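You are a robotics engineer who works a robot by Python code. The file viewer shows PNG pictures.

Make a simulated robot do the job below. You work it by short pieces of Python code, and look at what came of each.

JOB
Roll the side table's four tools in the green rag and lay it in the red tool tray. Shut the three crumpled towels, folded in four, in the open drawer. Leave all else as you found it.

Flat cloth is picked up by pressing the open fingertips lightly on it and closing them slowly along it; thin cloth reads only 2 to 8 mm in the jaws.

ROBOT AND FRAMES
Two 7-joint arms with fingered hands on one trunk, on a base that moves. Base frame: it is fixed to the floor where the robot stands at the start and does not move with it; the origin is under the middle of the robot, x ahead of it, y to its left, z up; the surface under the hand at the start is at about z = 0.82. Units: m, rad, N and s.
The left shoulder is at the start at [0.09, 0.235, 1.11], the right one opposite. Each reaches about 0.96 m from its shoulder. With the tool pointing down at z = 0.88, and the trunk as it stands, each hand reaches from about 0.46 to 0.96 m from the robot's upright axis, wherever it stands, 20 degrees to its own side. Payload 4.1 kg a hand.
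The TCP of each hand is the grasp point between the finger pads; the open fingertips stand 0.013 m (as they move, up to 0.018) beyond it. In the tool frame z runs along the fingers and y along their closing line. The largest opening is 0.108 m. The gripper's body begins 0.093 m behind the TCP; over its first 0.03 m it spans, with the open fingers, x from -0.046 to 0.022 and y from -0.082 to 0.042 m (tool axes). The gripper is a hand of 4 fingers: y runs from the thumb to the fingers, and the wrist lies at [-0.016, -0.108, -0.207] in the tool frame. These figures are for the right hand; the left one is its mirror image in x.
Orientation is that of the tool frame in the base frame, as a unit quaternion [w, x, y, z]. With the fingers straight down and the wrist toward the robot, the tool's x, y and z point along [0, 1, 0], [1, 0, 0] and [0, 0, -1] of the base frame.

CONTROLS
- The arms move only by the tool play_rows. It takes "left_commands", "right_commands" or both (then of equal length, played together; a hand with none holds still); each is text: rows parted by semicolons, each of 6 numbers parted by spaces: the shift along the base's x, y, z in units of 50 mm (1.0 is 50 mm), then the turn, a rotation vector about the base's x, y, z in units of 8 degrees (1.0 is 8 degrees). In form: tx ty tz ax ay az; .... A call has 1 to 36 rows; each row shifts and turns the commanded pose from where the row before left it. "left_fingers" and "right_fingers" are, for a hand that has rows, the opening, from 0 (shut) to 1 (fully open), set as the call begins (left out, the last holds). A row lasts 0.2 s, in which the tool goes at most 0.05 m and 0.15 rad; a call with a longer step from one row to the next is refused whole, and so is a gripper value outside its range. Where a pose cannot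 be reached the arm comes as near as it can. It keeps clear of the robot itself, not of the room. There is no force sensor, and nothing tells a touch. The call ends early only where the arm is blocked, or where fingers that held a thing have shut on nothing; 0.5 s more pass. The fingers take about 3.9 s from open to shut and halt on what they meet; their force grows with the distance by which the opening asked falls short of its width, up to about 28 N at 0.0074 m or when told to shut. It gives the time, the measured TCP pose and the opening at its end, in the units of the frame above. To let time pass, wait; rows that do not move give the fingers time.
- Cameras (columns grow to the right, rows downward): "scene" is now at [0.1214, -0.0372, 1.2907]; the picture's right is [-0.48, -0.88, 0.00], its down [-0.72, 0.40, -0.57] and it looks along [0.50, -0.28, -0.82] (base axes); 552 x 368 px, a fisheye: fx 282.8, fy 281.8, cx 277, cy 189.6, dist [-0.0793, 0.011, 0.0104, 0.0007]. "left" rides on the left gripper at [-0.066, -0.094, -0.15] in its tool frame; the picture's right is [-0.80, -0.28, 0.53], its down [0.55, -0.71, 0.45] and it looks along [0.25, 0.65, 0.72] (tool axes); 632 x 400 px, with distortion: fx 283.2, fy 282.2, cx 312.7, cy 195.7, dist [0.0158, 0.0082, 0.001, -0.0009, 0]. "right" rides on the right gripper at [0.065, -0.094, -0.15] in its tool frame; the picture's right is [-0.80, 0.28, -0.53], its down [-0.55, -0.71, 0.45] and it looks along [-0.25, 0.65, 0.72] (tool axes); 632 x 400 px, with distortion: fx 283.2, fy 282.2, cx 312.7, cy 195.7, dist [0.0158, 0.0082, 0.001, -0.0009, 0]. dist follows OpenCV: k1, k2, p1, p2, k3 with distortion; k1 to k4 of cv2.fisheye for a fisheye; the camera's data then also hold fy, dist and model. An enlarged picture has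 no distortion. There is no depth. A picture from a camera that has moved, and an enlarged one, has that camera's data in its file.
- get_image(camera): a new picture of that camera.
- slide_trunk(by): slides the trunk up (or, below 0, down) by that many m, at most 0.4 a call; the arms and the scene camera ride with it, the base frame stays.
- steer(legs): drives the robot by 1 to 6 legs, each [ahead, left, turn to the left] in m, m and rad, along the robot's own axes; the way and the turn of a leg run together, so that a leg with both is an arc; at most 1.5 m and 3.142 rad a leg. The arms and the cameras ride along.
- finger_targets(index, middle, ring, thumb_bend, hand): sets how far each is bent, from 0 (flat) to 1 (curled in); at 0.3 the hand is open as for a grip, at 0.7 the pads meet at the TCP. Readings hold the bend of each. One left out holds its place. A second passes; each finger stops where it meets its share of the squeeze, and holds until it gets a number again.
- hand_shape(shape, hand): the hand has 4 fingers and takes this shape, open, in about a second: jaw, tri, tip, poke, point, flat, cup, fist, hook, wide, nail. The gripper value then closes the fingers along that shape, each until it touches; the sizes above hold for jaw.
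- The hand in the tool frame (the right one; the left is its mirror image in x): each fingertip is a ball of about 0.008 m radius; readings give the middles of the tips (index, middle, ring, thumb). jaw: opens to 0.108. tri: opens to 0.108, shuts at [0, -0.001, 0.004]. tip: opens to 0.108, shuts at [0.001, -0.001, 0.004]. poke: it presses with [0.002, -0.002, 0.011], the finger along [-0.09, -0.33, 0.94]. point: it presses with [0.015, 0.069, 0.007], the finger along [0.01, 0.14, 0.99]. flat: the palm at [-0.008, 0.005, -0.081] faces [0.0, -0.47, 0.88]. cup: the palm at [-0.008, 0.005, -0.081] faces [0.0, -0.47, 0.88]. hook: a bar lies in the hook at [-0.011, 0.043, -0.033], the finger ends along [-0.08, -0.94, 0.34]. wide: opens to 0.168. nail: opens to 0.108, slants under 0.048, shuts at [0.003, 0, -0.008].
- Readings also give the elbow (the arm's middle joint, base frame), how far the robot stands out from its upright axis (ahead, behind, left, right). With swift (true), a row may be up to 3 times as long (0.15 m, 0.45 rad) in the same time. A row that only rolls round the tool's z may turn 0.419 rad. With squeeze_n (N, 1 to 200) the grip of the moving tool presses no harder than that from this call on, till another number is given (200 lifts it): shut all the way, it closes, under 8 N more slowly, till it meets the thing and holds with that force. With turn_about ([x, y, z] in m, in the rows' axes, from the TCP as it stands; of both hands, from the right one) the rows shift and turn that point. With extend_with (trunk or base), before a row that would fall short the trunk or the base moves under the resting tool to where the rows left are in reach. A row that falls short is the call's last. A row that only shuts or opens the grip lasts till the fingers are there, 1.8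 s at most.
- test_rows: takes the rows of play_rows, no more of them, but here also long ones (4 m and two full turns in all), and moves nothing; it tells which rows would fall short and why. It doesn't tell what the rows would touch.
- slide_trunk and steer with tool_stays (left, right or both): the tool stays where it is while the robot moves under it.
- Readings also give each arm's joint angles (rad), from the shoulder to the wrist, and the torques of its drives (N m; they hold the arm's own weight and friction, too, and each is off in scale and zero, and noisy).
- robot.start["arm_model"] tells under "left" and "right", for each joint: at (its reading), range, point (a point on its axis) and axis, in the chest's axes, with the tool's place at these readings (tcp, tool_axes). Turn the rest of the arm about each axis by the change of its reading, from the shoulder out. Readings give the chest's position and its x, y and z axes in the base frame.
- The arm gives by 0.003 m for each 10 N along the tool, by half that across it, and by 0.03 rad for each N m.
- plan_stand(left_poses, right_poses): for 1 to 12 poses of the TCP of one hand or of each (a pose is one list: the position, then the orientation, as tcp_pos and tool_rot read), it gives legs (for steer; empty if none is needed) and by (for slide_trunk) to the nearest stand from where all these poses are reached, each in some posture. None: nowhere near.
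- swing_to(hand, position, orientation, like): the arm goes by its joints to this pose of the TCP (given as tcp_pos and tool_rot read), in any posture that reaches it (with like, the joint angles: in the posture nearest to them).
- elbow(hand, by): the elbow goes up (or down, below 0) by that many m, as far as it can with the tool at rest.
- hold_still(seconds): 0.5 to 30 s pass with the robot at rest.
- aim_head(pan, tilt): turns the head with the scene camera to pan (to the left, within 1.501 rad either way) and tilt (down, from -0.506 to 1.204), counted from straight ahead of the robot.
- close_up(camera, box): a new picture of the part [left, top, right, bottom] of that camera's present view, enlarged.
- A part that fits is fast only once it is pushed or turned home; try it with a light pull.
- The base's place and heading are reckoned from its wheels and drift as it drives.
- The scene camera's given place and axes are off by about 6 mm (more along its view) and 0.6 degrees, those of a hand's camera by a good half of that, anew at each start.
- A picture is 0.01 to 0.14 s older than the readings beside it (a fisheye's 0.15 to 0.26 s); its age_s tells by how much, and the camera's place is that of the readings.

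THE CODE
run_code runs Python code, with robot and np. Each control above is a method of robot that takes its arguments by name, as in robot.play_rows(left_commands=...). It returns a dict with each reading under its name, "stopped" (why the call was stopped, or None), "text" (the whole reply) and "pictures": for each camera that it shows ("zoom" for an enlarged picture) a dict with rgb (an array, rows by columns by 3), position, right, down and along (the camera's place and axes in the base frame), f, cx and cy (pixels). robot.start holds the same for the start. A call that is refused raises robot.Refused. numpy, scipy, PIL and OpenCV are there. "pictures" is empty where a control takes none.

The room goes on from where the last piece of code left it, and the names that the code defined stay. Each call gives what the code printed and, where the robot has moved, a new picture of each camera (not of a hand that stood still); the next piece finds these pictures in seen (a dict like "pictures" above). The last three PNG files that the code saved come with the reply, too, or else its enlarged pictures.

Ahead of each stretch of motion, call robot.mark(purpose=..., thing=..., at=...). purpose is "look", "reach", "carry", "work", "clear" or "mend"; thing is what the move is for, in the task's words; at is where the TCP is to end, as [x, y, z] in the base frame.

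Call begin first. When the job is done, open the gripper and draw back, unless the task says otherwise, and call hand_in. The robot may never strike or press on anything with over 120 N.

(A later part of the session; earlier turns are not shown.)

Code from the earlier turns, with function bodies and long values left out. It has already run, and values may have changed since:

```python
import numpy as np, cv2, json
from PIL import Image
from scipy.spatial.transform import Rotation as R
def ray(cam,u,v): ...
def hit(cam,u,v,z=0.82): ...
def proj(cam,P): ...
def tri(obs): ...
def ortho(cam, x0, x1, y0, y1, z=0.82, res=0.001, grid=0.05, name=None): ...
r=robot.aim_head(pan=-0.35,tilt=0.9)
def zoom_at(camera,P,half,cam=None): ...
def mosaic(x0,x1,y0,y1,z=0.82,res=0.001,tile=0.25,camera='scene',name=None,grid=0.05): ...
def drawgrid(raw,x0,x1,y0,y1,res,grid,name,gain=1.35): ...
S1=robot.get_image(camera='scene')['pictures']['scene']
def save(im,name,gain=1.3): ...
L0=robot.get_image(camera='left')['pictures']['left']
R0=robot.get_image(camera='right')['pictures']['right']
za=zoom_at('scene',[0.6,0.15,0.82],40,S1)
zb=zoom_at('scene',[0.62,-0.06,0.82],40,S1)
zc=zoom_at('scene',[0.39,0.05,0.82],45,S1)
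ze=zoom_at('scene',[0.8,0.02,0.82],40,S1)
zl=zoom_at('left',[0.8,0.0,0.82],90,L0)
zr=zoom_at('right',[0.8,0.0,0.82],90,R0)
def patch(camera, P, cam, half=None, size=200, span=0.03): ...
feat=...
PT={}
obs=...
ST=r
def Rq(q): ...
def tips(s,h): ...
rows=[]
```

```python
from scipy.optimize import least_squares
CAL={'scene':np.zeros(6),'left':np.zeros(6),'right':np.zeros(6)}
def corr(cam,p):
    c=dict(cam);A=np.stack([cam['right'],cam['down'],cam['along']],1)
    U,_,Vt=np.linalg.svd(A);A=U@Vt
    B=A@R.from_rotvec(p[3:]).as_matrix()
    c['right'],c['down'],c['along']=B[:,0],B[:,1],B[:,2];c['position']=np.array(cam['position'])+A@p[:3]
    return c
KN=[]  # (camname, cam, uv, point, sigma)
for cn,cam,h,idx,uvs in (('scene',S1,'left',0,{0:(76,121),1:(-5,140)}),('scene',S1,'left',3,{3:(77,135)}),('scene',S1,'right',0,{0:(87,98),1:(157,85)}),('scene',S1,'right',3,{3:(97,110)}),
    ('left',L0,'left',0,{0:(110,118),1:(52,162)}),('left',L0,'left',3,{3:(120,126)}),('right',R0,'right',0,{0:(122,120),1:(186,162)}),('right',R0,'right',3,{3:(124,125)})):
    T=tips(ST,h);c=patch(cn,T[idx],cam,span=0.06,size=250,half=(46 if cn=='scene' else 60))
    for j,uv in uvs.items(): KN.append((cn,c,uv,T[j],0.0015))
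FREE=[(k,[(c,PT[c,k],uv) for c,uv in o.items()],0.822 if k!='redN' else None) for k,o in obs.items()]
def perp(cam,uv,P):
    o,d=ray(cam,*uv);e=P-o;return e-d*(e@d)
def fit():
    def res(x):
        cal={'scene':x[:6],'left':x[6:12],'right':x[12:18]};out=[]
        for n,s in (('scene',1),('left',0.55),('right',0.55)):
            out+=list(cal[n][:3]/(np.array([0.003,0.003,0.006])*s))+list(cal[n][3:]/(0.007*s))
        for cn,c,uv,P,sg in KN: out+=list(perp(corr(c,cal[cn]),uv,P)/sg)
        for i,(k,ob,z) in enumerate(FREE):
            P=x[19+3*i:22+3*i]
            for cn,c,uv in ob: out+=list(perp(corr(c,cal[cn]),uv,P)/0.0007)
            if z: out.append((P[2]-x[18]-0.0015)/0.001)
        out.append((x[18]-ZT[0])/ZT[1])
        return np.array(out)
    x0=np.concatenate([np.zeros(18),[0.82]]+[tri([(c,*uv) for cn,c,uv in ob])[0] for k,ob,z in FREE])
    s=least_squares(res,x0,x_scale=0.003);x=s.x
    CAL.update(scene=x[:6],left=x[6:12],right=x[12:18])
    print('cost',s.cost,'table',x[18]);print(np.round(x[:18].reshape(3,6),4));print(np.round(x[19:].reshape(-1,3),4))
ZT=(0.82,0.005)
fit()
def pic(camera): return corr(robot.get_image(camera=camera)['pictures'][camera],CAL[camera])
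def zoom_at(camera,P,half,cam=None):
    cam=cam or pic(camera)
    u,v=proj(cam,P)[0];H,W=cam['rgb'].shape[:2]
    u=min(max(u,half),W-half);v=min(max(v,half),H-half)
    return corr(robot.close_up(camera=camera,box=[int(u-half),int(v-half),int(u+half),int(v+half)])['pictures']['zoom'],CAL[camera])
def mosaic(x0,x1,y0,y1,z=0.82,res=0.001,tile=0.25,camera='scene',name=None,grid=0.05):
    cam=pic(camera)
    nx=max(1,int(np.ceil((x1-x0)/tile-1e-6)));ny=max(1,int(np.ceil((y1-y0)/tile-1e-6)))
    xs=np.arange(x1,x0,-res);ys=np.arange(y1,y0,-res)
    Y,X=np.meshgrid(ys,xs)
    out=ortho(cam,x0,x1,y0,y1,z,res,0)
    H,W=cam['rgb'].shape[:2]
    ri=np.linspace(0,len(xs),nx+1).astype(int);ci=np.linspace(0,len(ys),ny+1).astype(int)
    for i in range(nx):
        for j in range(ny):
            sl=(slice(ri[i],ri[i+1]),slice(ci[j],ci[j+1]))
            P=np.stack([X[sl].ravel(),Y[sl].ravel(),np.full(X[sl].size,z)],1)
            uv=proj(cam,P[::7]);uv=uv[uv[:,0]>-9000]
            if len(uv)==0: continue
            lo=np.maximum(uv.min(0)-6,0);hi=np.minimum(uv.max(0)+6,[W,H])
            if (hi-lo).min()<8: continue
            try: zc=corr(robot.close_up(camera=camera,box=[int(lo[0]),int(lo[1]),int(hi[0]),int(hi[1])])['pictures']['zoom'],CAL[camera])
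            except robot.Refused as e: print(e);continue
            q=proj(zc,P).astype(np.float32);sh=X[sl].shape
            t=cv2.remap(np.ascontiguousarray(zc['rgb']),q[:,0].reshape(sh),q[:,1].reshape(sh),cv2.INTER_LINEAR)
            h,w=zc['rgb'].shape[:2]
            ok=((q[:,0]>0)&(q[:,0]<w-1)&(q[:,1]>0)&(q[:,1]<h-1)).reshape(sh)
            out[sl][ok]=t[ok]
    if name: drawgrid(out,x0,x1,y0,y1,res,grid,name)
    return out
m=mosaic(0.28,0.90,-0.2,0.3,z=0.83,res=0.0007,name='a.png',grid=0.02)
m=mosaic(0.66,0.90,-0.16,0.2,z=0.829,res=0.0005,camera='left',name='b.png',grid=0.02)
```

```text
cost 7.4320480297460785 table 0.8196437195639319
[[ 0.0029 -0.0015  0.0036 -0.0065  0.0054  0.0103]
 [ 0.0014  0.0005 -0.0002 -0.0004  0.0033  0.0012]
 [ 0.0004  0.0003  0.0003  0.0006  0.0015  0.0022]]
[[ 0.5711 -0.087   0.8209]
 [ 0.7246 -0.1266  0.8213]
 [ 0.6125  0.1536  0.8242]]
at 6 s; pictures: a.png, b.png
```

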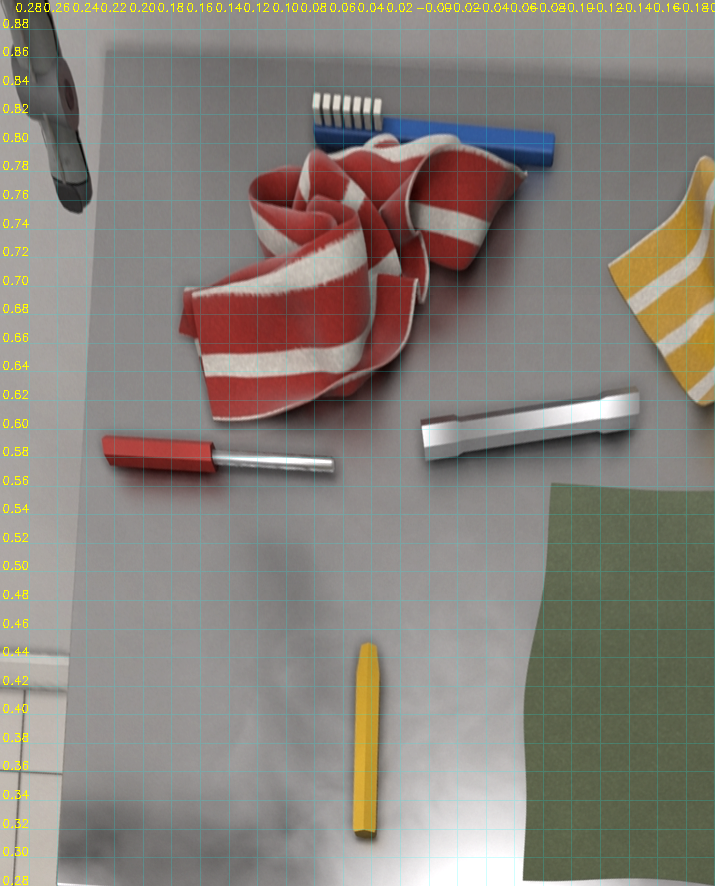

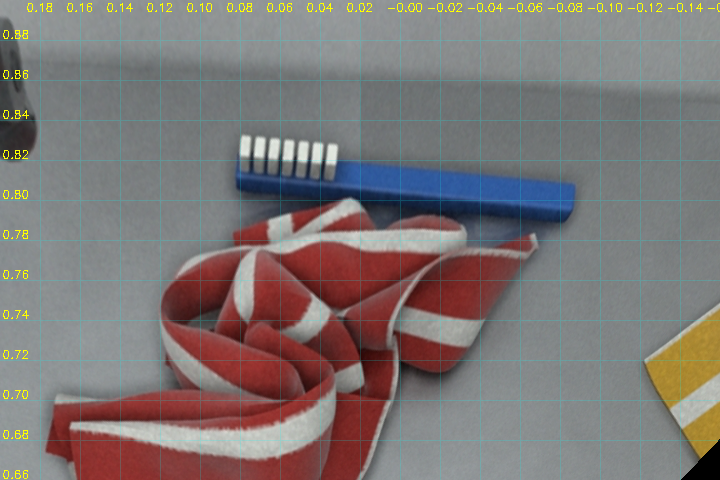

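```python
AM=robot.start['arm_model']
ST=robot.aim_head.__self__ if False else ST
def rotm(a,t):
    K=np.array([[0,-a[2],a[1]],[a[2],0,-a[0]],[-a[1],a[0],0]]);return np.eye(3)+np.sin(t)*K+(1-np.cos(t))*K@K
MOD={}
for h in AM:
    m=AM[h];ax=np.array(m['axis']);ax/=np.linalg.norm(ax,axis=1)[:,None]
    MOD[h]=dict(at=np.array(m['at']),rg=np.array(m['range']),pt=np.array(m['point']),ax=ax,tcp=np.array(m['tcp']),Rt=R.from_matrix(np.array(m['tool_axes']).T).as_matrix())
def fk(h,q):
    m=MOD[h];Rm=np.eye(3);t=np.zeros(3);P=[];A=[]
    for i in range(7):
        P.append(Rm@m['pt'][i]+t);A.append(Rm@m['ax'][i])
        Ri=rotm(m['ax'][i],q[i]-m['at'][i]);t=t+Rm@(m['pt'][i]-Ri@m['pt'][i]);Rm=Rm@Ri
    return Rm@m['tcp']+t,Rm@m['Rt'],np.array(P),np.array(A)
def chest(s): return np.array(s['chest position']),np.array(s['chest axes']).T
def ik(h,p,Rm,q0,C,it=60,margin=0.05):
    c,Cx=C;p=Cx.T@(np.array(p)-c);Rm=Cx.T@Rm;q=np.array(q0,float);rg=MOD[h]['rg'];mid=rg.mean(1);hw=(rg[:,1]-rg[:,0])/2
    for i in range(it):
        t,Rt,P,A=fk(h,q);e=np.concatenate([p-t,0.3*R.from_matrix(Rm@Rt.T).as_rotvec()])
        if np.linalg.norm(e)<3e-4 and i>2: break
        J=np.vstack([np.cross(A,t-P).T,0.3*A.T]);w=np.ones(7)
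        n=np.linalg.norm(e);e2=e*min(1,0.08/max(n,1e-9))
        for k in range(3):
            Jw=J*w;dq=w*(Jw.T@np.linalg.solve(Jw@Jw.T+1e-4*np.eye(6),e2))
            bad=((q+dq>rg[:,1]-margin)&(dq>0))|((q+dq<rg[:,0]+margin)&(dq<0))
            if not (bad&(w==1)).any(): break
            w[bad]=0.02
        u=(q-mid)/hw;g=-0.1*u**7
        dq+=g-J.T@np.linalg.solve(J@J.T+1e-4*np.eye(6),J@g)
        q=np.clip(q+dq,rg[:,0]+margin,rg[:,1]-margin)
    t,Rt,P,A=fk(h,q);err=np.linalg.norm(np.concatenate([p-t,0.3*R.from_matrix(Rm@Rt.T).as_rotvec()]))
    return q,err,P@Cx.T+c
R0m=np.array([[0,1,0],[1,0,0],[0,0,-1.]]).T
def ori(yaw,lean=0,side=0):
    # yaw: heading of tool y (thumb->fingers), deg; lean>0: wrist goes down toward the thumb side; side: about tool y
    return R.from_euler('z',yaw,degrees=True).as_matrix()@R.from_euler('y',-lean,degrees=True).as_matrix()@R.from_euler('x',side,degrees=True).as_matrix()@R0m
def cstand(x,y,hd=0,z=1.096): return np.array([x+0.007*np.cos(hd),y+0.007*np.sin(hd),z]),rotm(np.array([0,0,1.]),hd)
def track(h,poses,C,q0):
    q=np.array(q0);out=[];p0,Rm0,_,_=fk(h,q);p0=C[0]+C[1]@p0;Rm0=C[1]@Rm0
    for p,Rm in poses:
        rv=R.from_matrix(Rm@Rm0.T).as_rotvec();n=int(max(np.linalg.norm(rv)/0.25,np.linalg.norm(np.array(p)-p0)/0.07))+1
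        for i in range(1,n+1): q,e,P=ik(h,p0+(np.array(p)-p0)*i/n,R.from_rotvec(rv*i/n).as_matrix()@Rm0,q,C,it=25)
        out.append((q,e,P));p0=np.array(p);Rm0=Rm
    return out
for h in ('left','right'):
    t,Rt,P,A=fk(h,MOD[h]['at']);print(h,np.round(np.linalg.norm(np.diff(P,axis=0),axis=1),3))
QL=np.array(ST['left_joint angles']);QR=np.array(ST['right_joint angles'])
def show(h,poses,C,q0):
    for (p,Rm),(q,e,P) in zip(poses,track(h,poses,C,q0)):
        print(h[0],np.round(p,2),'err %.3f'%e,np.round(q,2),'elb',np.round(P[3],2))
for bx,by in ((0,0),(-0.12,-0.1)):
    C=cstand(bx,by);print('stand',bx,by)
    show('left',[([0.58,0.16,0.833],ori(-4)),([0.42,-0.18,0.835],ori(-90)),([0.383,0.043,0.833],ori(-90)),([0.51,-0.09,0.833],ori(-90)),([0.42,-0.18,0.84],ori(-90,45)),([0.42,-0.22,0.85],ori(-90,-50))],C,QL)
    show('right',[([0.604,-0.07,0.833],ori(9)),([0.42,-0.2,0.835],ori(90)),([0.805,-0.04,0.83],ori(-4)),([0.34,-0.09,0.833],ori(90)),([0.42,-0.18,0.84],ori(90,-50)),([0.42,-0.22,0.85],ori(90,45)),([0.34,-0.58,0.85],ori(0))],C,QR)
```

```text
left [0.074 0.115 0.27  0.11  0.234 0.055]
right [0.074 0.115 0.27  0.11  0.234 0.055]
stand 0 0
l [0.58 0.16 0.83] err 0.000 [ 0.91  0.97 -1.09  2.3   0.61 -1.49  1.38] elb [0.35 0.5  1.  ]
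l [ 0.42 -0.18  0.84] err 0.000 [ 1.3   0.4  -1.34  2.1   1.07 -1.    0.43] elb [0.47 0.27 1.02]
l [0.38 0.04 0.83] err 0.026 [ 0.61  0.61 -0.65  2.46  1.24 -1.56 -0.03] elb [0.32 0.42 0.85]
l [ 0.51 -0.09  0.83] err 0.000 [ 0.89  0.35 -0.8   2.01  1.15 -1.45 -0.09] elb [0.4  0.3  0.89]
l [ 0.42 -0.18  0.84] err 0.000 [ 0.42  0.24 -0.78  2.17  1.09 -0.84 -0.4 ] elb [0.26 0.3  0.76]
l [ 0.42 -0.22  0.85] err 0.000 [ 1.53 -0.2  -1.21  1.34  1.43 -1.86  0.23] elb [0.42 0.03 1.05]
r [ 0.6  -0.07  0.83] err 0.000 [ 1.11  0.78 -0.96  1.89 -2.33  1.44 -2.07] elb [ 0.41 -0.42  1.02]
r [ 0.42 -0.2   0.84] err 0.042 [ 2.14  1.   -2.52  2.22 -2.64 -0.21 -2.21] elb [ 0.36 -0.41  1.33]
r [ 0.8  -0.04  0.83] err 0.000 [ 1.84  0.4  -2.25  0.95 -1.3   0.61 -2.1 ] elb [ 0.47 -0.22  1.21]
r [ 0.34 -0.09  0.83] err 0.000 [ 2.07  0.9  -2.28  2.39 -2.3   0.08 -2.37] elb [ 0.39 -0.38  1.32]
r [ 0.42 -0.18  0.84] err 0.076 [ 2.66 -0.17 -2.52  2.23 -2.57 -0.17 -1.43] elb [0.26 0.04 1.35]
r [ 0.42 -0.22  0.85] err 0.000 [ 1.57  1.41 -2.2   1.9  -2.67 -1.02 -2.45] elb [ 0.29 -0.56  1.2 ]
r [ 0.34 -0.58  0.85] err 0.000 [-0.03  2.37 -0.9   2.03 -2.36 -0.21 -1.88] elb [ 0.09 -0.52  1.35]
stand -0.12 -0.1
l [0.58 0.16 0.83] err 0.000 [ 0.92  1.03 -0.98  1.9   0.78 -1.2   1.03] elb [0.22 0.41 1.01]
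l [ 0.42 -0.18  0.84] err 0.000 [ 1.23  0.61 -1.19  1.95  1.39 -0.99 -0.04] elb [0.33 0.25 1.03]
l [0.38 0.04 0.83] err 0.000 [ 1.02  1.17 -1.07  2.24  1.66 -0.94 -0.39] elb [0.21 0.44 1.07]
l [ 0.51 -0.09  0.83] err 0.000 [ 1.22  0.72 -1.12  1.71  1.66 -1.03 -0.44] elb [0.32 0.29 1.04]
l [ 0.42 -0.18  0.84] err 0.000 [ 0.74  0.65 -0.82  1.93  1.88 -0.59 -0.83] elb [0.23 0.32 0.89]
l [ 0.42 -0.22  0.85] err 0.000 [ 1.73  0.09 -1.53  1.35  1.72 -1.54 -0.01] elb [0.34 0.01 1.15]
r [ 0.6  -0.07  0.83] err 0.000 [ 1.29  0.47 -1.04  1.3  -2.31  1.27 -2.24] elb [ 0.35 -0.4   1.04]
r [ 0.42 -0.2   0.84] err 0.000 [ 2.13  0.67 -2.48  1.8  -2.66 -0.46 -1.92] elb [ 0.29 -0.39  1.33]
r [ 0.8  -0.04  0.83] err 0.055 [ 1.63  0.06 -2.39  0.18 -0.8   0.72 -2.55] elb [ 0.34 -0.22  1.08]
r [ 0.34 -0.09  0.83] err 0.000 [ 2.17  0.54 -2.29  1.97 -2.48 -0.18 -1.92] elb [ 0.29 -0.33  1.34]
r [ 0.42 -0.18  0.84] err 0.118 [ 2.6  -0.2  -2.52  1.83 -2.79 -0.48 -1.19] elb [ 0.15 -0.06  1.33]
r [ 0.42 -0.22  0.85] err 0.000 [ 1.55  1.09 -2.04  1.62 -2.55 -0.95 -2.34] elb [ 0.26 -0.58  1.17]
r [ 0.34 -0.58  0.85] err 0.000 [ 1.33  1.97 -1.74  2.04 -1.78  0.49 -2.62] elb [-0.04 -0.7   1.22]
at 6 s; pictures: none, as the robot has not moved
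```

```python
LP=[([0.58,0.16,0.833],ori(-4)),([0.42,-0.18,0.835],ori(-94)),([0.383,0.043,0.833],ori(-91)),([0.52,-0.09,0.833],ori(-94,20)),([0.51,-0.24,0.85],ori(-94,-45)),([0.42,-0.18,0.84],ori(-94,45)),([0.42,-0.22,0.85],ori(-94,-55))]
RP=[([0.604,-0.07,0.833],ori(9)),([0.39,-0.21,0.835],ori(86)),([0.805,-0.04,0.83],ori(-4)),([0.39,-0.2,0.86],ori(86)),([0.34,-0.08,0.833],ori(86)),([0.33,-0.24,0.85],ori(86,45)),([0.42,-0.25,0.84],ori(86)),([0.34,-0.58,0.85],ori(-2))]
QR2=QR.copy();QR2[4]+=np.pi;QR2[5]*=-1;QR2[6]+=np.pi
def mrg(h,q): rg=MOD[h]['rg'];return np.minimum(q-rg[:,0],rg[:,1]-q).min()
for bx,by,bz in ((0,0,1.2),(0,0,1.26),(-0.05,0,1.18),(-0.05,-0.08,1.18),(-0.05,-0.08,1.1),(-0.08,0,1.1),(-0.08,0.05,1.15)):
    C=cstand(bx,by,0,bz);print(bx,by,bz)
    for h,PP,q0 in (('left',LP,QL),('right',RP,QR),('right',RP,QR2)):
        o=track(h,PP,C,q0);print('  ',h,['%.2f'%mrg(h,q) if e<0.002 else 'X%.0f'%(e*1000) for q,e,P in o])
```

```text
0 0 1.2
   left ['0.36', '0.54', '0.09', '0.64', '0.06', '0.69', '0.06']
   right ['0.36', '0.11', '0.62', '0.09', '0.20', '0.13', 'X21', '0.43']
   right ['0.51', '0.06', '0.79', '0.05', '0.07', '0.50', '0.51', 'X18']
0 0 1.26
   left ['0.48', '0.65', '0.22', '0.51', 'X44', '0.80', 'X5']
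   right ['0.26', '0.12', '0.65', '0.13', '0.33', '0.13', '0.10', '0.07']
   right ['0.62', '0.17', '0.67', '0.11', '0.08', '0.25', '0.16', '0.25']
-0.05 0 1.18
   left ['0.48', '0.64', '0.18', '0.80', 'X12', '0.67', '0.08']
   right ['0.42', 'X2', '0.42', 'X3', '0.31', '0.16', 'X30', '0.41']
   right ['0.63', '0.15', '0.66', '0.12', '0.05', '0.36', '0.30', '0.31']
-0.05 -0.08 1.18
   left ['0.47', '0.48', '0.14', '0.73', '0.33', '0.57', '0.35']
   right ['0.40', '0.20', 'X7', '0.07', '0.42', '0.23', '0.09', '0.40']
   right ['0.61', '0.13', '0.41', '0.10', '0.10', '0.34', '0.12', '0.29']
-0.05 -0.08 1.1
   left ['0.37', '0.40', '0.06', '0.63', '0.41', '0.42', '0.42']
   right ['0.51', '0.09', '0.22', '0.12', '0.30', '0.19', 'X22', '0.33']
   right ['0.51', '0.05', '0.52', '0.06', 'X8', '0.14', '0.17', '0.15']
-0.08 0 1.1
   left ['0.48', '0.66', '0.18', '0.81', 'X16', '0.61', '0.12']
   right ['0.56', 'X44', '0.24', 'X46', '0.21', '0.19', 'X55', 'X23']
   right ['0.59', '0.18', '0.63', '0.16', 'X4', '0.33', '0.32', '0.30']
-0.08 0.05 1.15
   left ['0.57', '0.67', '0.28', '0.90', 'X145', '0.76', 'X121']
   right ['0.53', 'X45', '0.21', 'X51', '0.18', '0.16', 'X56', '0.29']
   right ['0.65', '0.26', '0.70', '0.23', '0.06', '0.50', '0.41', '0.48']
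at 6 s; pictures: none, as the robot has not moved
```

```python
from scipy.ndimage import gaussian_filter1d
CMD={}
def sync(s,hands=('left','right')):
    global ST
    ST=s
    for h in hands: CMD[h]=(np.array(s[h+'_tcp_pos'],float),Rq(s[h+'_tool_rot']).as_matrix())
def rep(s=None,full=False):
    s=s or ST
    for h in ('left','right'):
        p=np.array(s[h+'_tcp_pos']);e=p-CMD[h][0];a=np.degrees(np.linalg.norm((Rq(s[h+'_tool_rot'])*R.from_matrix(CMD[h][1]).inv()).as_rotvec()))
        print(h[0],p.tolist(),'err',np.round(e*1000,1).tolist(),'%.1fdeg'%a,'gap',s[h+'_finger_gap'],'q',np.round(s[h+'_joint angles'],2).tolist(),'elb',np.round(s[h+'_elbow'],2).tolist())
        if full: print('   tips',s[h+'_fingertips'],'bend',s[h+'_bend'],'tq',s[h+'_joint torques'])
    print('t',s['time_s'],'stopped',s['stopped'],'base',s['robot x, y, heading'],'chest z',s['chest position'][2])
def plan(W,v=0.04,w=0.13,smooth=0.8):
    # W: {hand:[(p,R[,v]),...]} same count for both hands -> list of poses per row
    n=len(next(iter(W.values())));full={h:[CMD[h]]+[(np.array(x[0],float),x[1]) for x in W[h]] for h in W}
    T=[]
    for i in range(n):
        t=0.05
        for h in W:
            a,b=full[h][i],full[h][i+1];vv=W[h][i][2] if len(W[h][i])>2 else v
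            t=max(t,np.linalg.norm(b[0]-a[0])/vv,np.linalg.norm(R.from_matrix(b[1]@a[1].T).as_rotvec())/w)
        T.append(t)
    ct=np.concatenate([[0],np.cumsum(T)]);pad=1.2*smooth;N=int(np.ceil(ct[-1]+2*pad-1e-6));N=max(N,1);K=10
    ts=np.linspace(-pad,ct[-1]+pad,N*K+1);out={}
    for h in W:
        P=np.array([x[0] for x in full[h]]);Q=[R.from_matrix(full[h][0][1]).as_quat()]
        tt=np.clip(ts,0,ct[-1]);idx=np.clip(np.searchsorted(ct,tt,side='right')-1,0,n-1);f=(tt-ct[idx])/np.array(T)[idx]
        ps=P[idx]+(P[idx+1]-P[idx])*f[:,None];qs=[]
        for i,ff in zip(idx,f):
            Ra,Rb=R.from_matrix(full[h][i][1]),R.from_matrix(full[h][i+1][1]);q=(R.from_rotvec((Rb*Ra.inv()).as_rotvec()*ff)*Ra).as_quat()
            if qs and q@qs[-1]<0: q=-q
            qs.append(q)
        qs=np.array(qs)
        if smooth>0:
            ps=gaussian_filter1d(ps,smooth*K*0.6,axis=0,mode='nearest');qs=gaussian_filter1d(qs,smooth*K*0.6,axis=0,mode='nearest')
        o=[(ps[i*K],R.from_quat(qs[i*K]).as_matrix()) for i in range(1,N)]+[full[h][-1]];out[h]=o
    return out
def torows(h,poses):
    p,Rm=CMD[h];rows=[]
    for p2,R2 in poses:
        d=(p2-p)/0.05;a=np.degrees(R.from_matrix(R2@Rm.T).as_rotvec())/8
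        rows.append(' '.join('%.4f'%x for x in np.concatenate([d,a])));p,Rm=p2,R2
    return rows
def go(L=None,Rr=None,lf=None,rf=None,v=0.04,w=0.13,smooth=0.8,test=False,hold=0,quiet=False,**kw):
    global ST
    W={}
    if L is not None: W['left']=L
    if Rr is not None: W['right']=Rr
    o=plan(W,v,w,smooth)
    for h in o: o[h]+= [o[h][-1]]*hold
    rows={h:torows(h,o[h]) for h in o};N=len(next(iter(rows.values())))
    if test:
        t=robot.test_rows(**{h+'_commands':';'.join(rows[h][:36]) for h in rows});print(N,'rows:',t['text'][:700]);return t
    nch=int(np.ceil(N/36));b=np.linspace(0,N,nch+1).astype(int)
    for c in range(nch):
        a={h+'_commands':';'.join(rows[h][b[c]:b[c+1]]) for h in rows}
        if c==0:
            if lf is not None: a['left_fingers']=float(lf)
            if rf is not None: a['right_fingers']=float(rf)
        s=robot.play_rows(**a,**kw);ST=s
        if s['stopped']:
            print('STOPPED',s['stopped']);sync(s,list(W));rep();raise RuntimeError('stopped')
        for h in o: CMD[h]=o[h][b[c+1]-1]
    if not quiet: rep()
    return s
def grip(lf=None,rf=None,n=1,quiet=False,**kw):
    global ST
    a={};z=';'.join(['0 0 0 0 0 0']*n)
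    if lf is not None: a.update(left_commands=z,left_fingers=float(lf))
    if rf is not None: a.update(right_commands=z,right_fingers=float(rf))
    ST=robot.play_rows(**a,**kw)
    if not quiet: rep(full=True)
    return ST
def G(gap): return float(np.clip(gap/0.108,0,1))
robot.mark(purpose='reach',thing='screwdriver',at=[0.583,0.18,0.833])
sync(robot.slide_trunk(by=0.12));rep()
go(L=[([0.583,0.18,0.875],ori(-3.5))],lf=G(0.038))
save([zoom_at('scene',[0.583,0.18,0.93],50),zoom_at('left',[0.583,0.18,0.85],90)],'a.png')
```

```text
l [0.615, 0.1447, 1.1099] err [0.0, 0.0, 0.0] 0.0deg gap 0.1075 q [1.2, 0.94, -0.87, 2.23, 0.98, -1.73, 1.36] elb [0.4, 0.46, 1.2]
r [0.5944, -0.2742, 1.1401] err [0.0, 0.0, 0.0] 0.0deg gap 0.1079 q [1.08, 1.24, -0.53, 1.91, -1.92, 1.58, -2.35] elb [0.31, -0.55, 1.23]
t 7.6 stopped None base [-0.0027, 0.0005, -0.004] chest z 1.215
l [0.5813, 0.1808, 0.8773] err [-1.7, 0.8, 2.3] 0.3deg gap 0.0384 q [0.74, 0.95, -1.1, 2.21, 0.44, -1.38, 1.34] elb [0.31, 0.5, 1.07]
r [0.5939, -0.2739, 1.1411] err [-0.5, 0.3, 1.0] 0.2deg gap 0.1079 q [1.08, 1.24, -0.53, 1.91, -1.93, 1.58, -2.35] elb [0.31, -0.55, 1.23]
t 10.1 stopped None base [-0.0027, 0.0005, -0.004] chest z 1.2159
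at 10 s; pictures: scene, right, left, a.png
```

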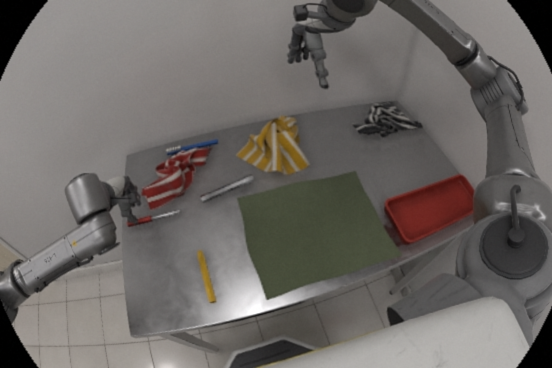

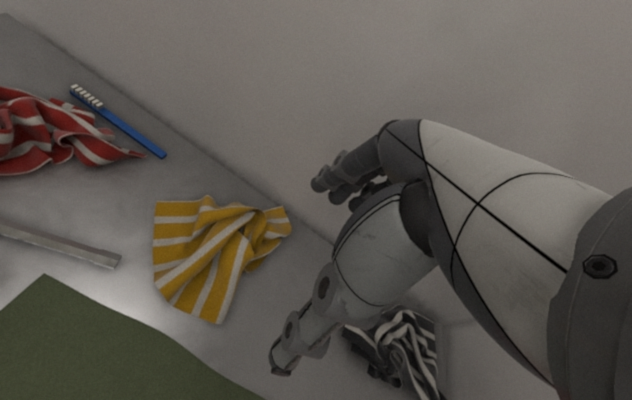

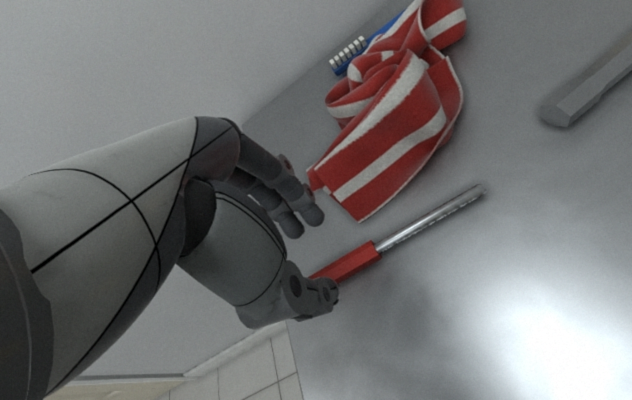

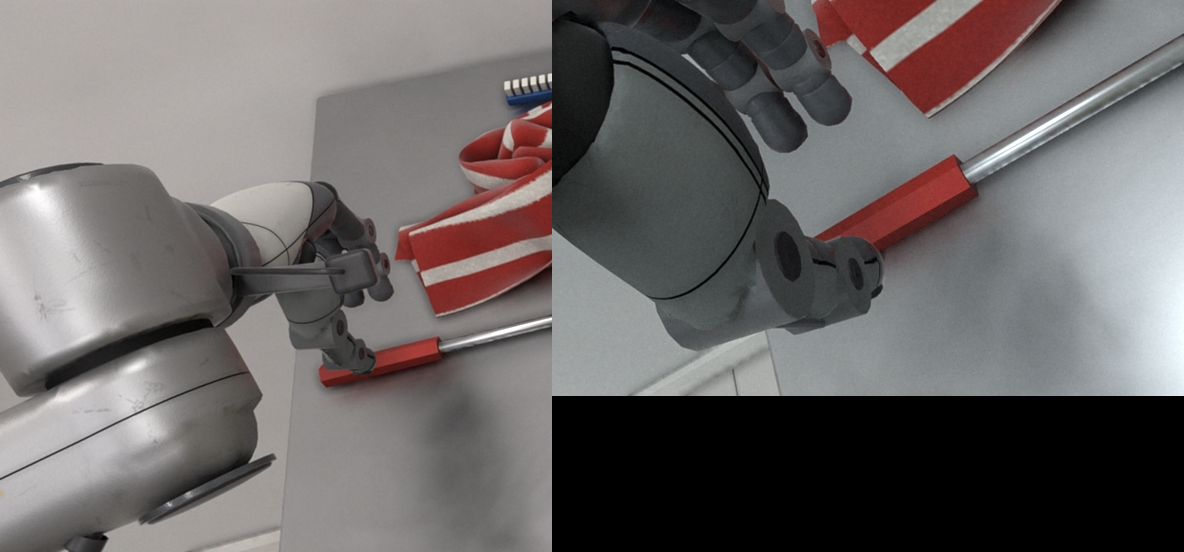

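```python
def now():
    global ST
    s=robot.get_image(camera='scene')
    return s
s=now();print(s.keys())
zs=zoom_at('scene',[0.583,0.18,0.93],50);zl=zoom_at('left',[0.583,0.18,0.85],90)
pL=np.array(ST['left_tcp_pos']);RL=Rq(ST['left_tool_rot'])
for n,a,b in (('thIP',(361,353),(303,273)),('thMP',(340,326),(235,258)),('DIP',(384,264),(266,50)),('tip',(381,288),(276,100))):
    p,e=tri([(zs,*a),(zl,*b)]);print(n,np.round(RL.inv().apply(p-pL),4),e)
print(tri([(zs,441,347),(zl,966-552,174)]), tri([(zs,437,316),(zl,929-552,117)]))
print(ST['left_fingertips'])
m=mosaic(0.52,0.68,-0.16,0.26,z=0.83,res=0.0005,camera='left',name='b.png',grid=0.02)
```

```text
dict_keys(['stopped', 'text', 'taken', 'pictures'])
thIP [-0.0075 -0.037  -0.0176] [0.0004, 0.0004]
thMP [-0.0142 -0.0464 -0.0587] [0.0003, 0.0003]
DIP [-0.0164  0.0365 -0.0094] [0.0004, 0.0004]
tip [-0.004   0.0379  0.0156] [0.0003, 0.0003]
(array([0.58388555, 0.15143371, 0.8261354 ]), [0.0003, 0.0003]) (array([0.61353428, 0.15286939, 0.82328376]), [0.0002, 0.0002])
[[-0.0082, 0.0267, 0.0038], [0.0102, 0.0271, 0.0043], [0.0265, 0.0271, 0.0003], [0.0022, -0.0263, 0.0029]]
at 10 s; pictures: b.png
```

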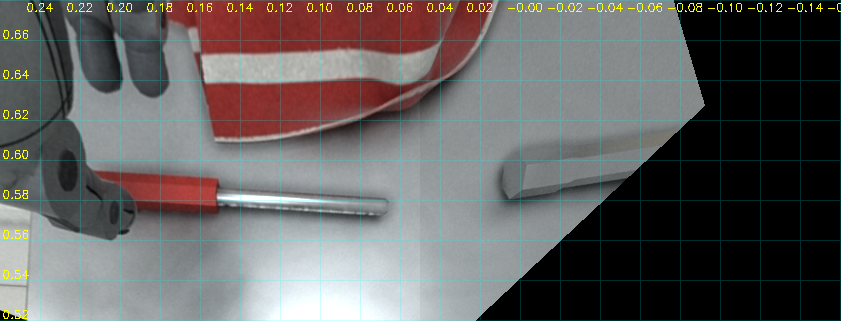

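```python
sync(ST)
go(L=[([0.585,0.18,0.8328],ori(-4),0.02)])
print(ST['left_fingertips'])
grip(lf=0,squeeze_n=15)
```

```text
l [0.5848, 0.1801, 0.8331] err [-0.2, 0.1, 0.3] 0.5deg gap 0.0388 q [0.69, 0.92, -1.14, 2.12, 0.35, -1.29, 1.32] elb [0.3, 0.5, 1.05]
r [0.5937, -0.274, 1.1412] err [-0.2, -0.1, 0.1] 0.0deg gap 0.1079 q [1.08, 1.24, -0.53, 1.91, -1.93, 1.58, -2.35] elb [0.31, -0.55, 1.23]
t 12.3 stopped None base [-0.0027, 0.0005, -0.004] chest z 1.2161
[[-0.0082, 0.0267, 0.0038], [0.0102, 0.0271, 0.0043], [0.0265, 0.0271, 0.0003], [0.0022, -0.0263, 0.0029]]
l [0.5851, 0.1801, 0.8334] err [0.1, 0.1, 0.6] 0.5deg gap 0.0095 q [0.7, 0.92, -1.15, 2.12, 0.35, -1.3, 1.32] elb [0.3, 0.5, 1.05]
   tips [[-0.0091, 0.011, 0.0041], [0.0103, 0.0116, 0.0035], [0.0275, 0.0097, 0.0], [-0.0002, -0.0161, 0.0029]] bend [0.67, 0.68, 0.69, 0.65] tq [17.47, 7.53, 5.98, 6.02, -0.98, 0.15, 0.08]
r [0.5938, -0.2741, 1.1412] err [-0.1, -0.2, 0.1] 0.0deg gap 0.1079 q [1.08, 1.24, -0.53, 1.91, -1.93, 1.58, -2.35] elb [0.31, -0.55, 1.23]
   tips [[0.0088, 0.0615, 0.0046], [-0.0097, 0.0618, 0.0034], [-0.028, 0.0619, -0.0003], [-0.0072, -0.0613, 0.0018]] bend [0.3, 0.3, 0.3, 0.3] tq [17.23, 11.62, 8.98, -0.42, 0.22, -0.67, 0.1]
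t 14.2 stopped None base [-0.0027, 0.0005, -0.004] chest z 1.216
at 14 s; pictures: scene, left
```

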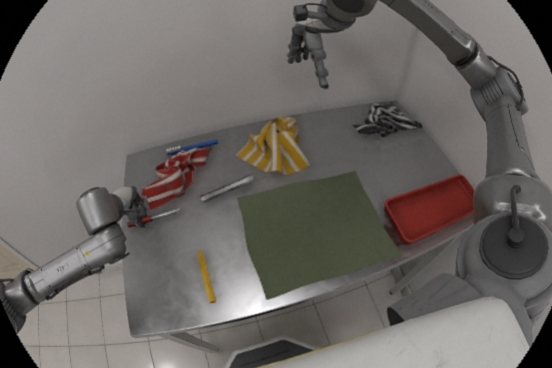

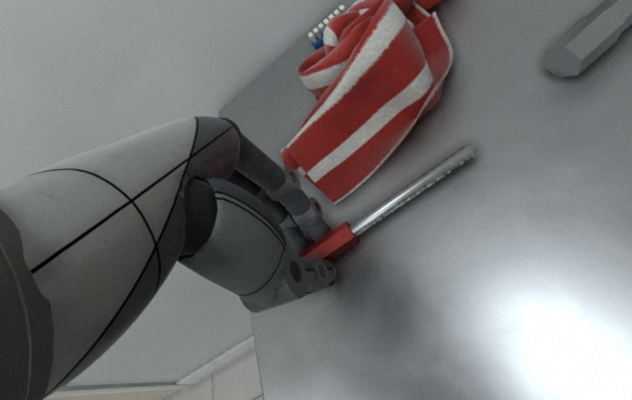

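```python
zs=zoom_at('scene',[0.583,0.15,0.85],46);zl=zoom_at('left',[0.583,0.14,0.84],90)
save([zs,zl],'a.png')
```

```text
at 14 s; pictures: a.png
```

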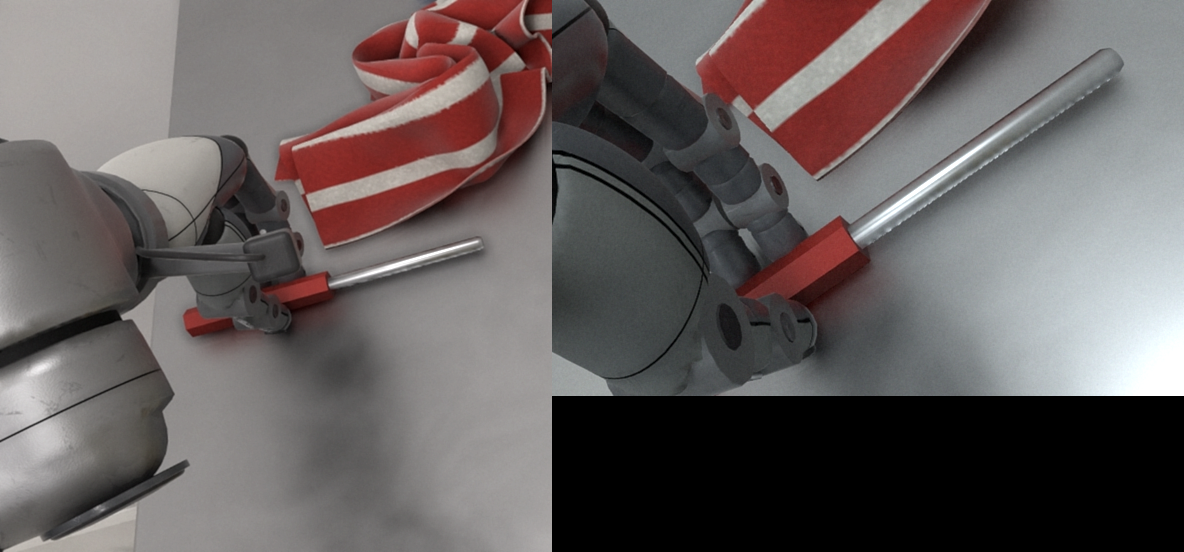

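```python
print(tri([(zs,331,281),(zl,856-552,238)]), tri([(zs,483,244),(zl,1114-552,60)]))
print(hit(zs,188,323,0.835),hit(zs,188,323,0.84))
```

```text
(array([0.57930313, 0.14885358, 0.83510915]), [0.001, 0.001]) (array([0.58162748, 0.06620888, 0.82645177]), [0.0002, 0.0002])
[0.58017989 0.22351443 0.835     ] [0.57629946 0.22130625 0.84      ]
at 14 s; pictures: none, as the robot has not moved
```

```python
robot.mark(purpose='carry',thing='screwdriver',at=[0.455,-0.185,0.835])
P=[([0.582,0.175,0.885],ori(-6)),([0.46,-0.175,0.885],ori(-97)),([0.455,-0.185,0.8352],ori(-99),0.02)]
go(L=P,test=True)
go(L=P)
save([zoom_at('scene',[0.42,-0.18,0.84],60),zoom_at('left',[0.42,-0.18,0.83],120)],'a.png')
```

```text
19 rows: every row is in reach
left fingertips at the last pose, as now bent (base frame): [[0.444, -0.194, 0.831], [0.463, -0.197, 0.831], [0.48, -0.198, 0.834], [0.457, -0.169, 0.832]]
l [0.4549, -0.1845, 0.8347] err [-0.1, 0.5, -0.5] 0.1deg gap 0.0095 q [1.21, 0.34, -1.48, 1.84, 1.16, -0.79, 0.04] elb [0.45, 0.26, 1.1]
r [0.5939, -0.2747, 1.1413] err [0.0, -0.8, 0.2] 0.0deg gap 0.1079 q [1.08, 1.24, -0.53, 1.91, -1.93, 1.58, -2.35] elb [0.31, -0.55, 1.23]
t 19.3 stopped None base [-0.0027, 0.0005, -0.004] chest z 1.2163
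at 19 s; pictures: scene, left, a.png
```

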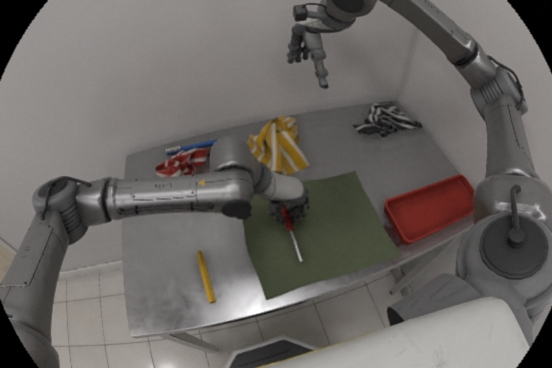

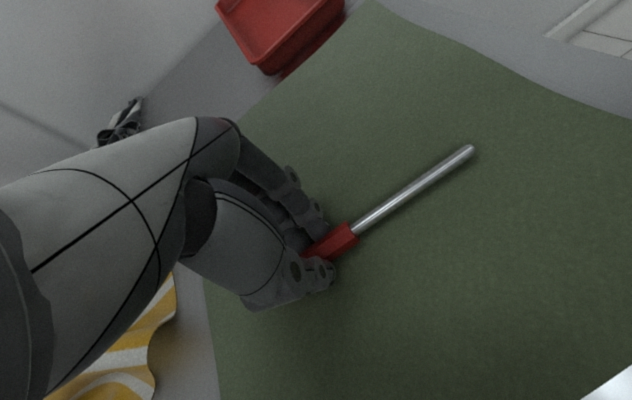

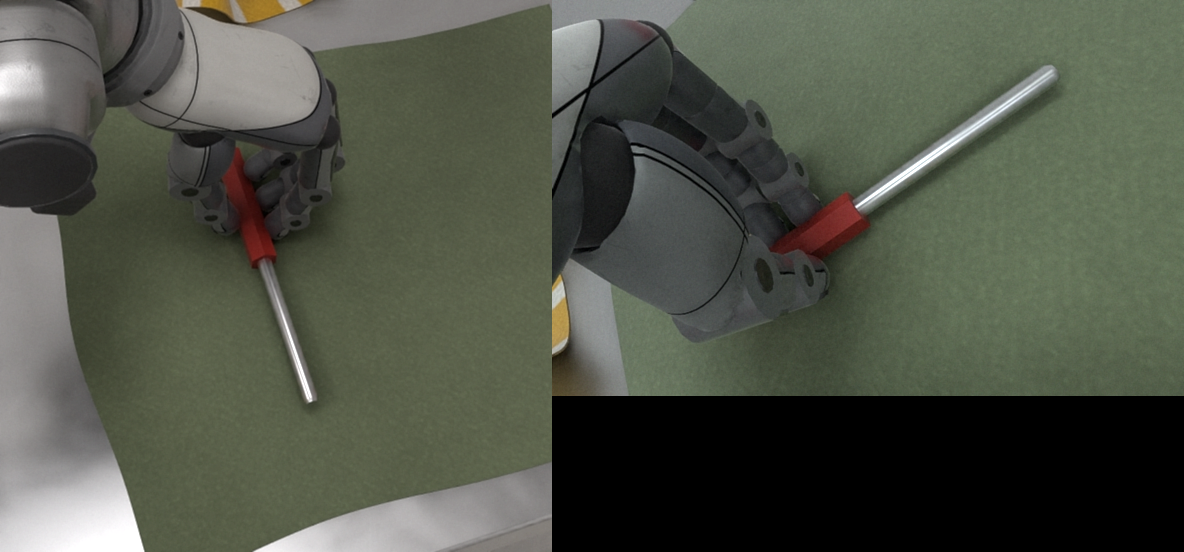

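```python
robot.mark(purpose='clear',thing='screwdriver',at=[0.455,-0.185,0.88])
grip(lf=G(0.028),quiet=True)
go(L=[([0.456,-0.184,0.865],ori(-99),0.03)],quiet=True,smooth=0.4) if False else None
robot.mark(purpose='reach',thing='box spanner',at=[0.604,-0.073,0.835])
go(L=[([0.456,-0.184,0.885],ori(-98),0.03),([0.603,-0.074,0.885],ori(8)),([0.604,-0.073,0.862],ori(9),0.02)],lf=G(0.04))
m=mosaic(0.30,0.68,-0.30,0.04,z=0.83,res=0.0006,name='a.png',grid=0.02)
m=mosaic(0.54,0.68,-0.18,0.04,z=0.83,res=0.0005,camera='left',name='b.png',grid=0.02)
```

```text
l [0.6034, -0.0718, 0.8616] err [-0.6, 1.2, -0.4] 0.4deg gap 0.0372 q [0.98, 0.26, -1.24, 1.75, 0.35, -1.74, 1.63] elb [0.41, 0.25, 1.02]
r [0.5939, -0.2745, 1.1413] err [0.0, -0.6, 0.2] 0.0deg gap 0.1079 q [1.08, 1.24, -0.53, 1.91, -1.93, 1.58, -2.35] elb [0.31, -0.55, 1.23]
t 24.7 stopped None base [-0.0027, 0.0005, -0.004] chest z 1.2164
at 25 s; pictures: scene, left, a.png, b.png
```

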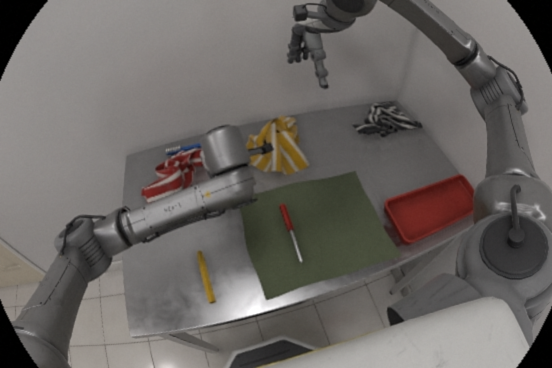

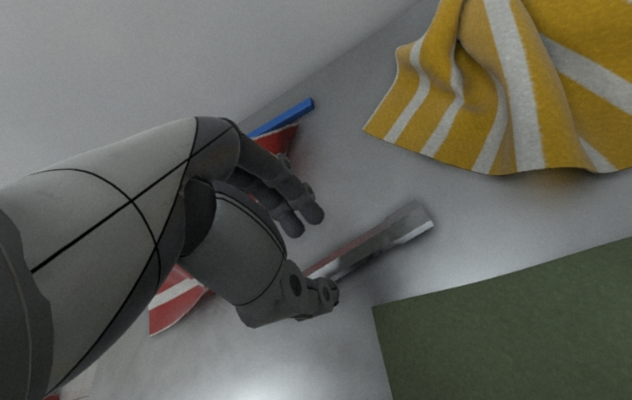

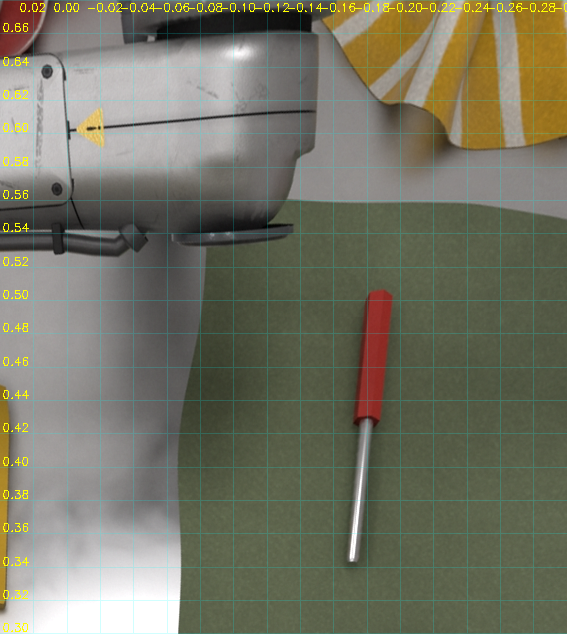

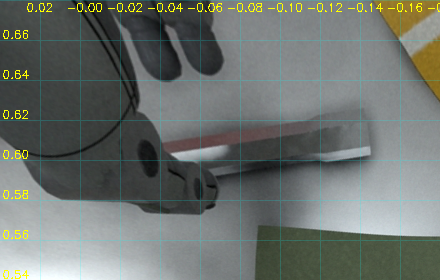

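```python
go(L=[([0.603,-0.0735,0.835],ori(9),0.02)],quiet=True,smooth=0.5)
grip(lf=0,squeeze_n=18)
save([zoom_at('left',[0.6,-0.1,0.84],90)],'a.png')
```

```text
l [0.6027, -0.0729, 0.8348] err [-0.3, 0.6, -0.2] 0.6deg gap 0.0099 q [0.95, 0.25, -1.26, 1.7, 0.32, -1.69, 1.63] elb [0.4, 0.25, 1.01]
   tips [[-0.0085, 0.0109, 0.0042], [0.0101, 0.0112, 0.0039], [0.0272, 0.0101, 0.0008], [-0.0001, -0.017, 0.0031]] bend [0.67, 0.68, 0.68, 0.64] tq [22.36, 0.06, 6.5, 6.47, -1.25, -0.11, 0.05]
r [0.5938, -0.2747, 1.1413] err [-0.1, -0.8, 0.2] 0.0deg gap 0.1079 q [1.08, 1.24, -0.53, 1.91, -1.93, 1.58, -2.35] elb [0.31, -0.55, 1.23]
   tips [[0.0088, 0.0615, 0.0046], [-0.0097, 0.0618, 0.0034], [-0.028, 0.0619, -0.0003], [-0.0072, -0.0613, 0.0018]] bend [0.3, 0.3, 0.3, 0.3] tq [16.81, 10.72, 8.93, -0.88, 0.2, -0.71, 0.11]
t 27.6 stopped None base [-0.0027, 0.0005, -0.004] chest z 1.2164
at 28 s; pictures: scene, left, a.png
```

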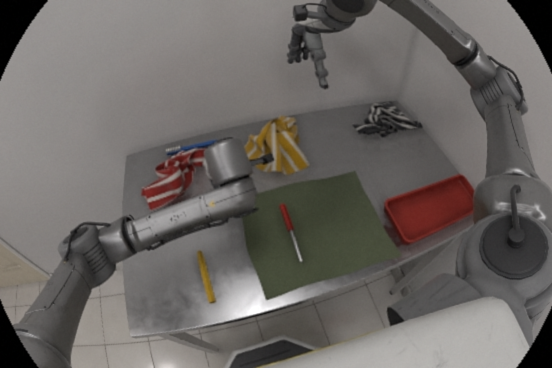

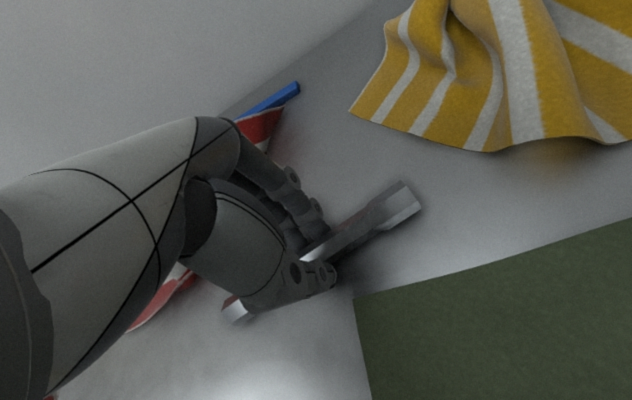

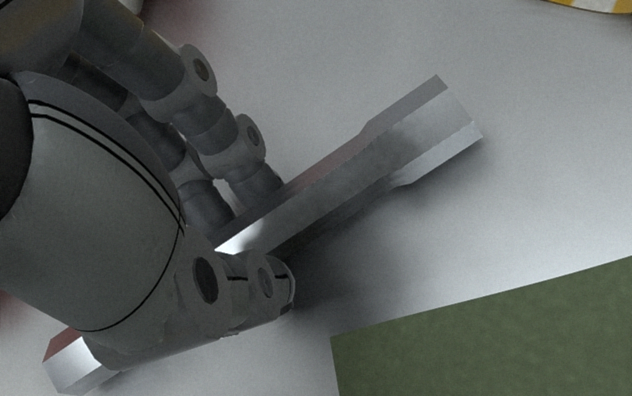

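```python
robot.mark(purpose='carry',thing='box spanner',at=[0.412,-0.212,0.836])
P=[([0.598,-0.076,0.885],ori(7)),([0.414,-0.208,0.885],ori(-93)),([0.412,-0.212,0.8358],ori(-95),0.02)]
go(L=P)
save([zoom_at('scene',[0.42,-0.2,0.84],60),zoom_at('left',[0.40,-0.2,0.83],120)],'a.png')
```

```text
l [0.4108, -0.2119, 0.8361] err [-1.2, 0.1, 0.3] 0.2deg gap 0.0099 q [1.18, 0.27, -1.51, 1.9, 0.95, -0.85, 0.29] elb [0.44, 0.24, 1.08]
r [0.5939, -0.2749, 1.1412] err [0.0, -1.0, 0.1] 0.0deg gap 0.1079 q [1.08, 1.24, -0.53, 1.91, -1.93, 1.58, -2.35] elb [0.31, -0.55, 1.23]
t 32.1 stopped None base [-0.0027, 0.0005, -0.004] chest z 1.2163
at 32 s; pictures: scene, left, a.png
```

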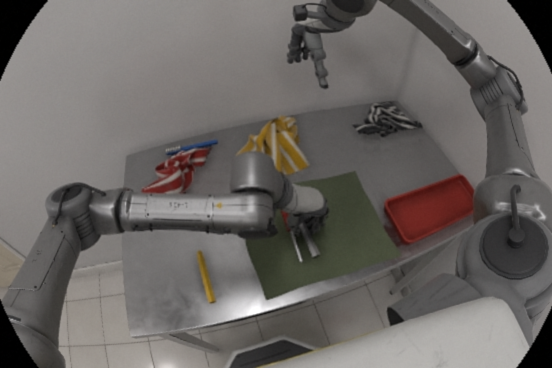

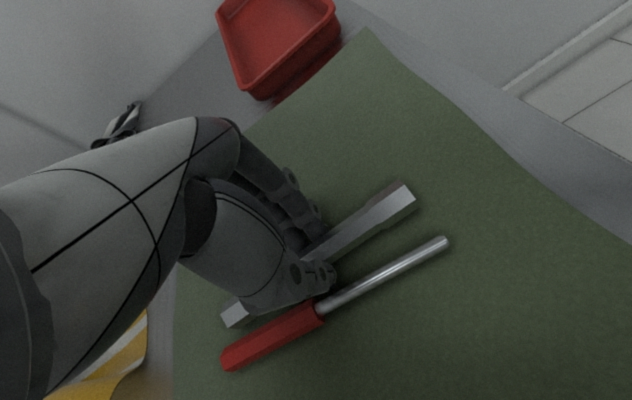

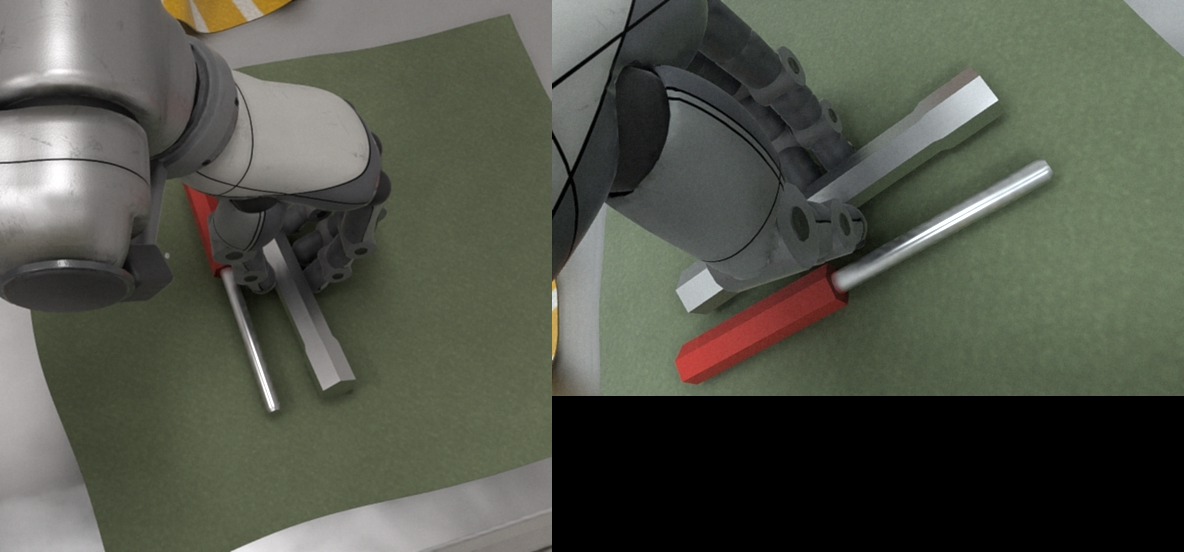

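```python
robot.mark(purpose='clear',thing='box spanner',at=[0.412,-0.212,0.88])
grip(lf=G(0.024),quiet=True)
robot.mark(purpose='reach',thing='yellow punch',at=[0.383,0.0435,0.834])
P=[([0.412,-0.212,0.88],ori(-95),0.03),([0.384,0.04,0.88],ori(-91)),([0.383,0.0435,0.858],ori(-91),0.02)]
go(L=P,test=True)
go(L=P,lf=G(0.028))
m=mosaic(0.28,0.56,-0.28,0.12,z=0.829,res=0.0006,name='a.png',grid=0.02)
m=mosaic(0.28,0.48,-0.04,0.12,z=0.829,res=0.0005,camera='left',name='b.png',grid=0.02)
```

```text
11 rows: every row is in reach
left fingertips at the last pose, as now bent (base frame): [[0.373, 0.024, 0.854], [0.392, 0.025, 0.854], [0.41, 0.023, 0.857], [0.383, 0.065, 0.855]]
l [0.3824, 0.0443, 0.8578] err [-0.6, 0.8, -0.2] 0.5deg gap 0.0277 q [1.0, 0.96, -1.52, 2.45, 0.88, -0.78, 0.2] elb [0.36, 0.49, 1.12]
r [0.5941, -0.2743, 1.1412] err [0.2, -0.4, 0.1] 0.0deg gap 0.1079 q [1.08, 1.24, -0.53, 1.91, -1.93, 1.58, -2.35] elb [0.31, -0.55, 1.23]
t 36.1 stopped None base [-0.0027, 0.0005, -0.004] chest z 1.2163
at 36 s; pictures: scene, left, a.png, b.png
```

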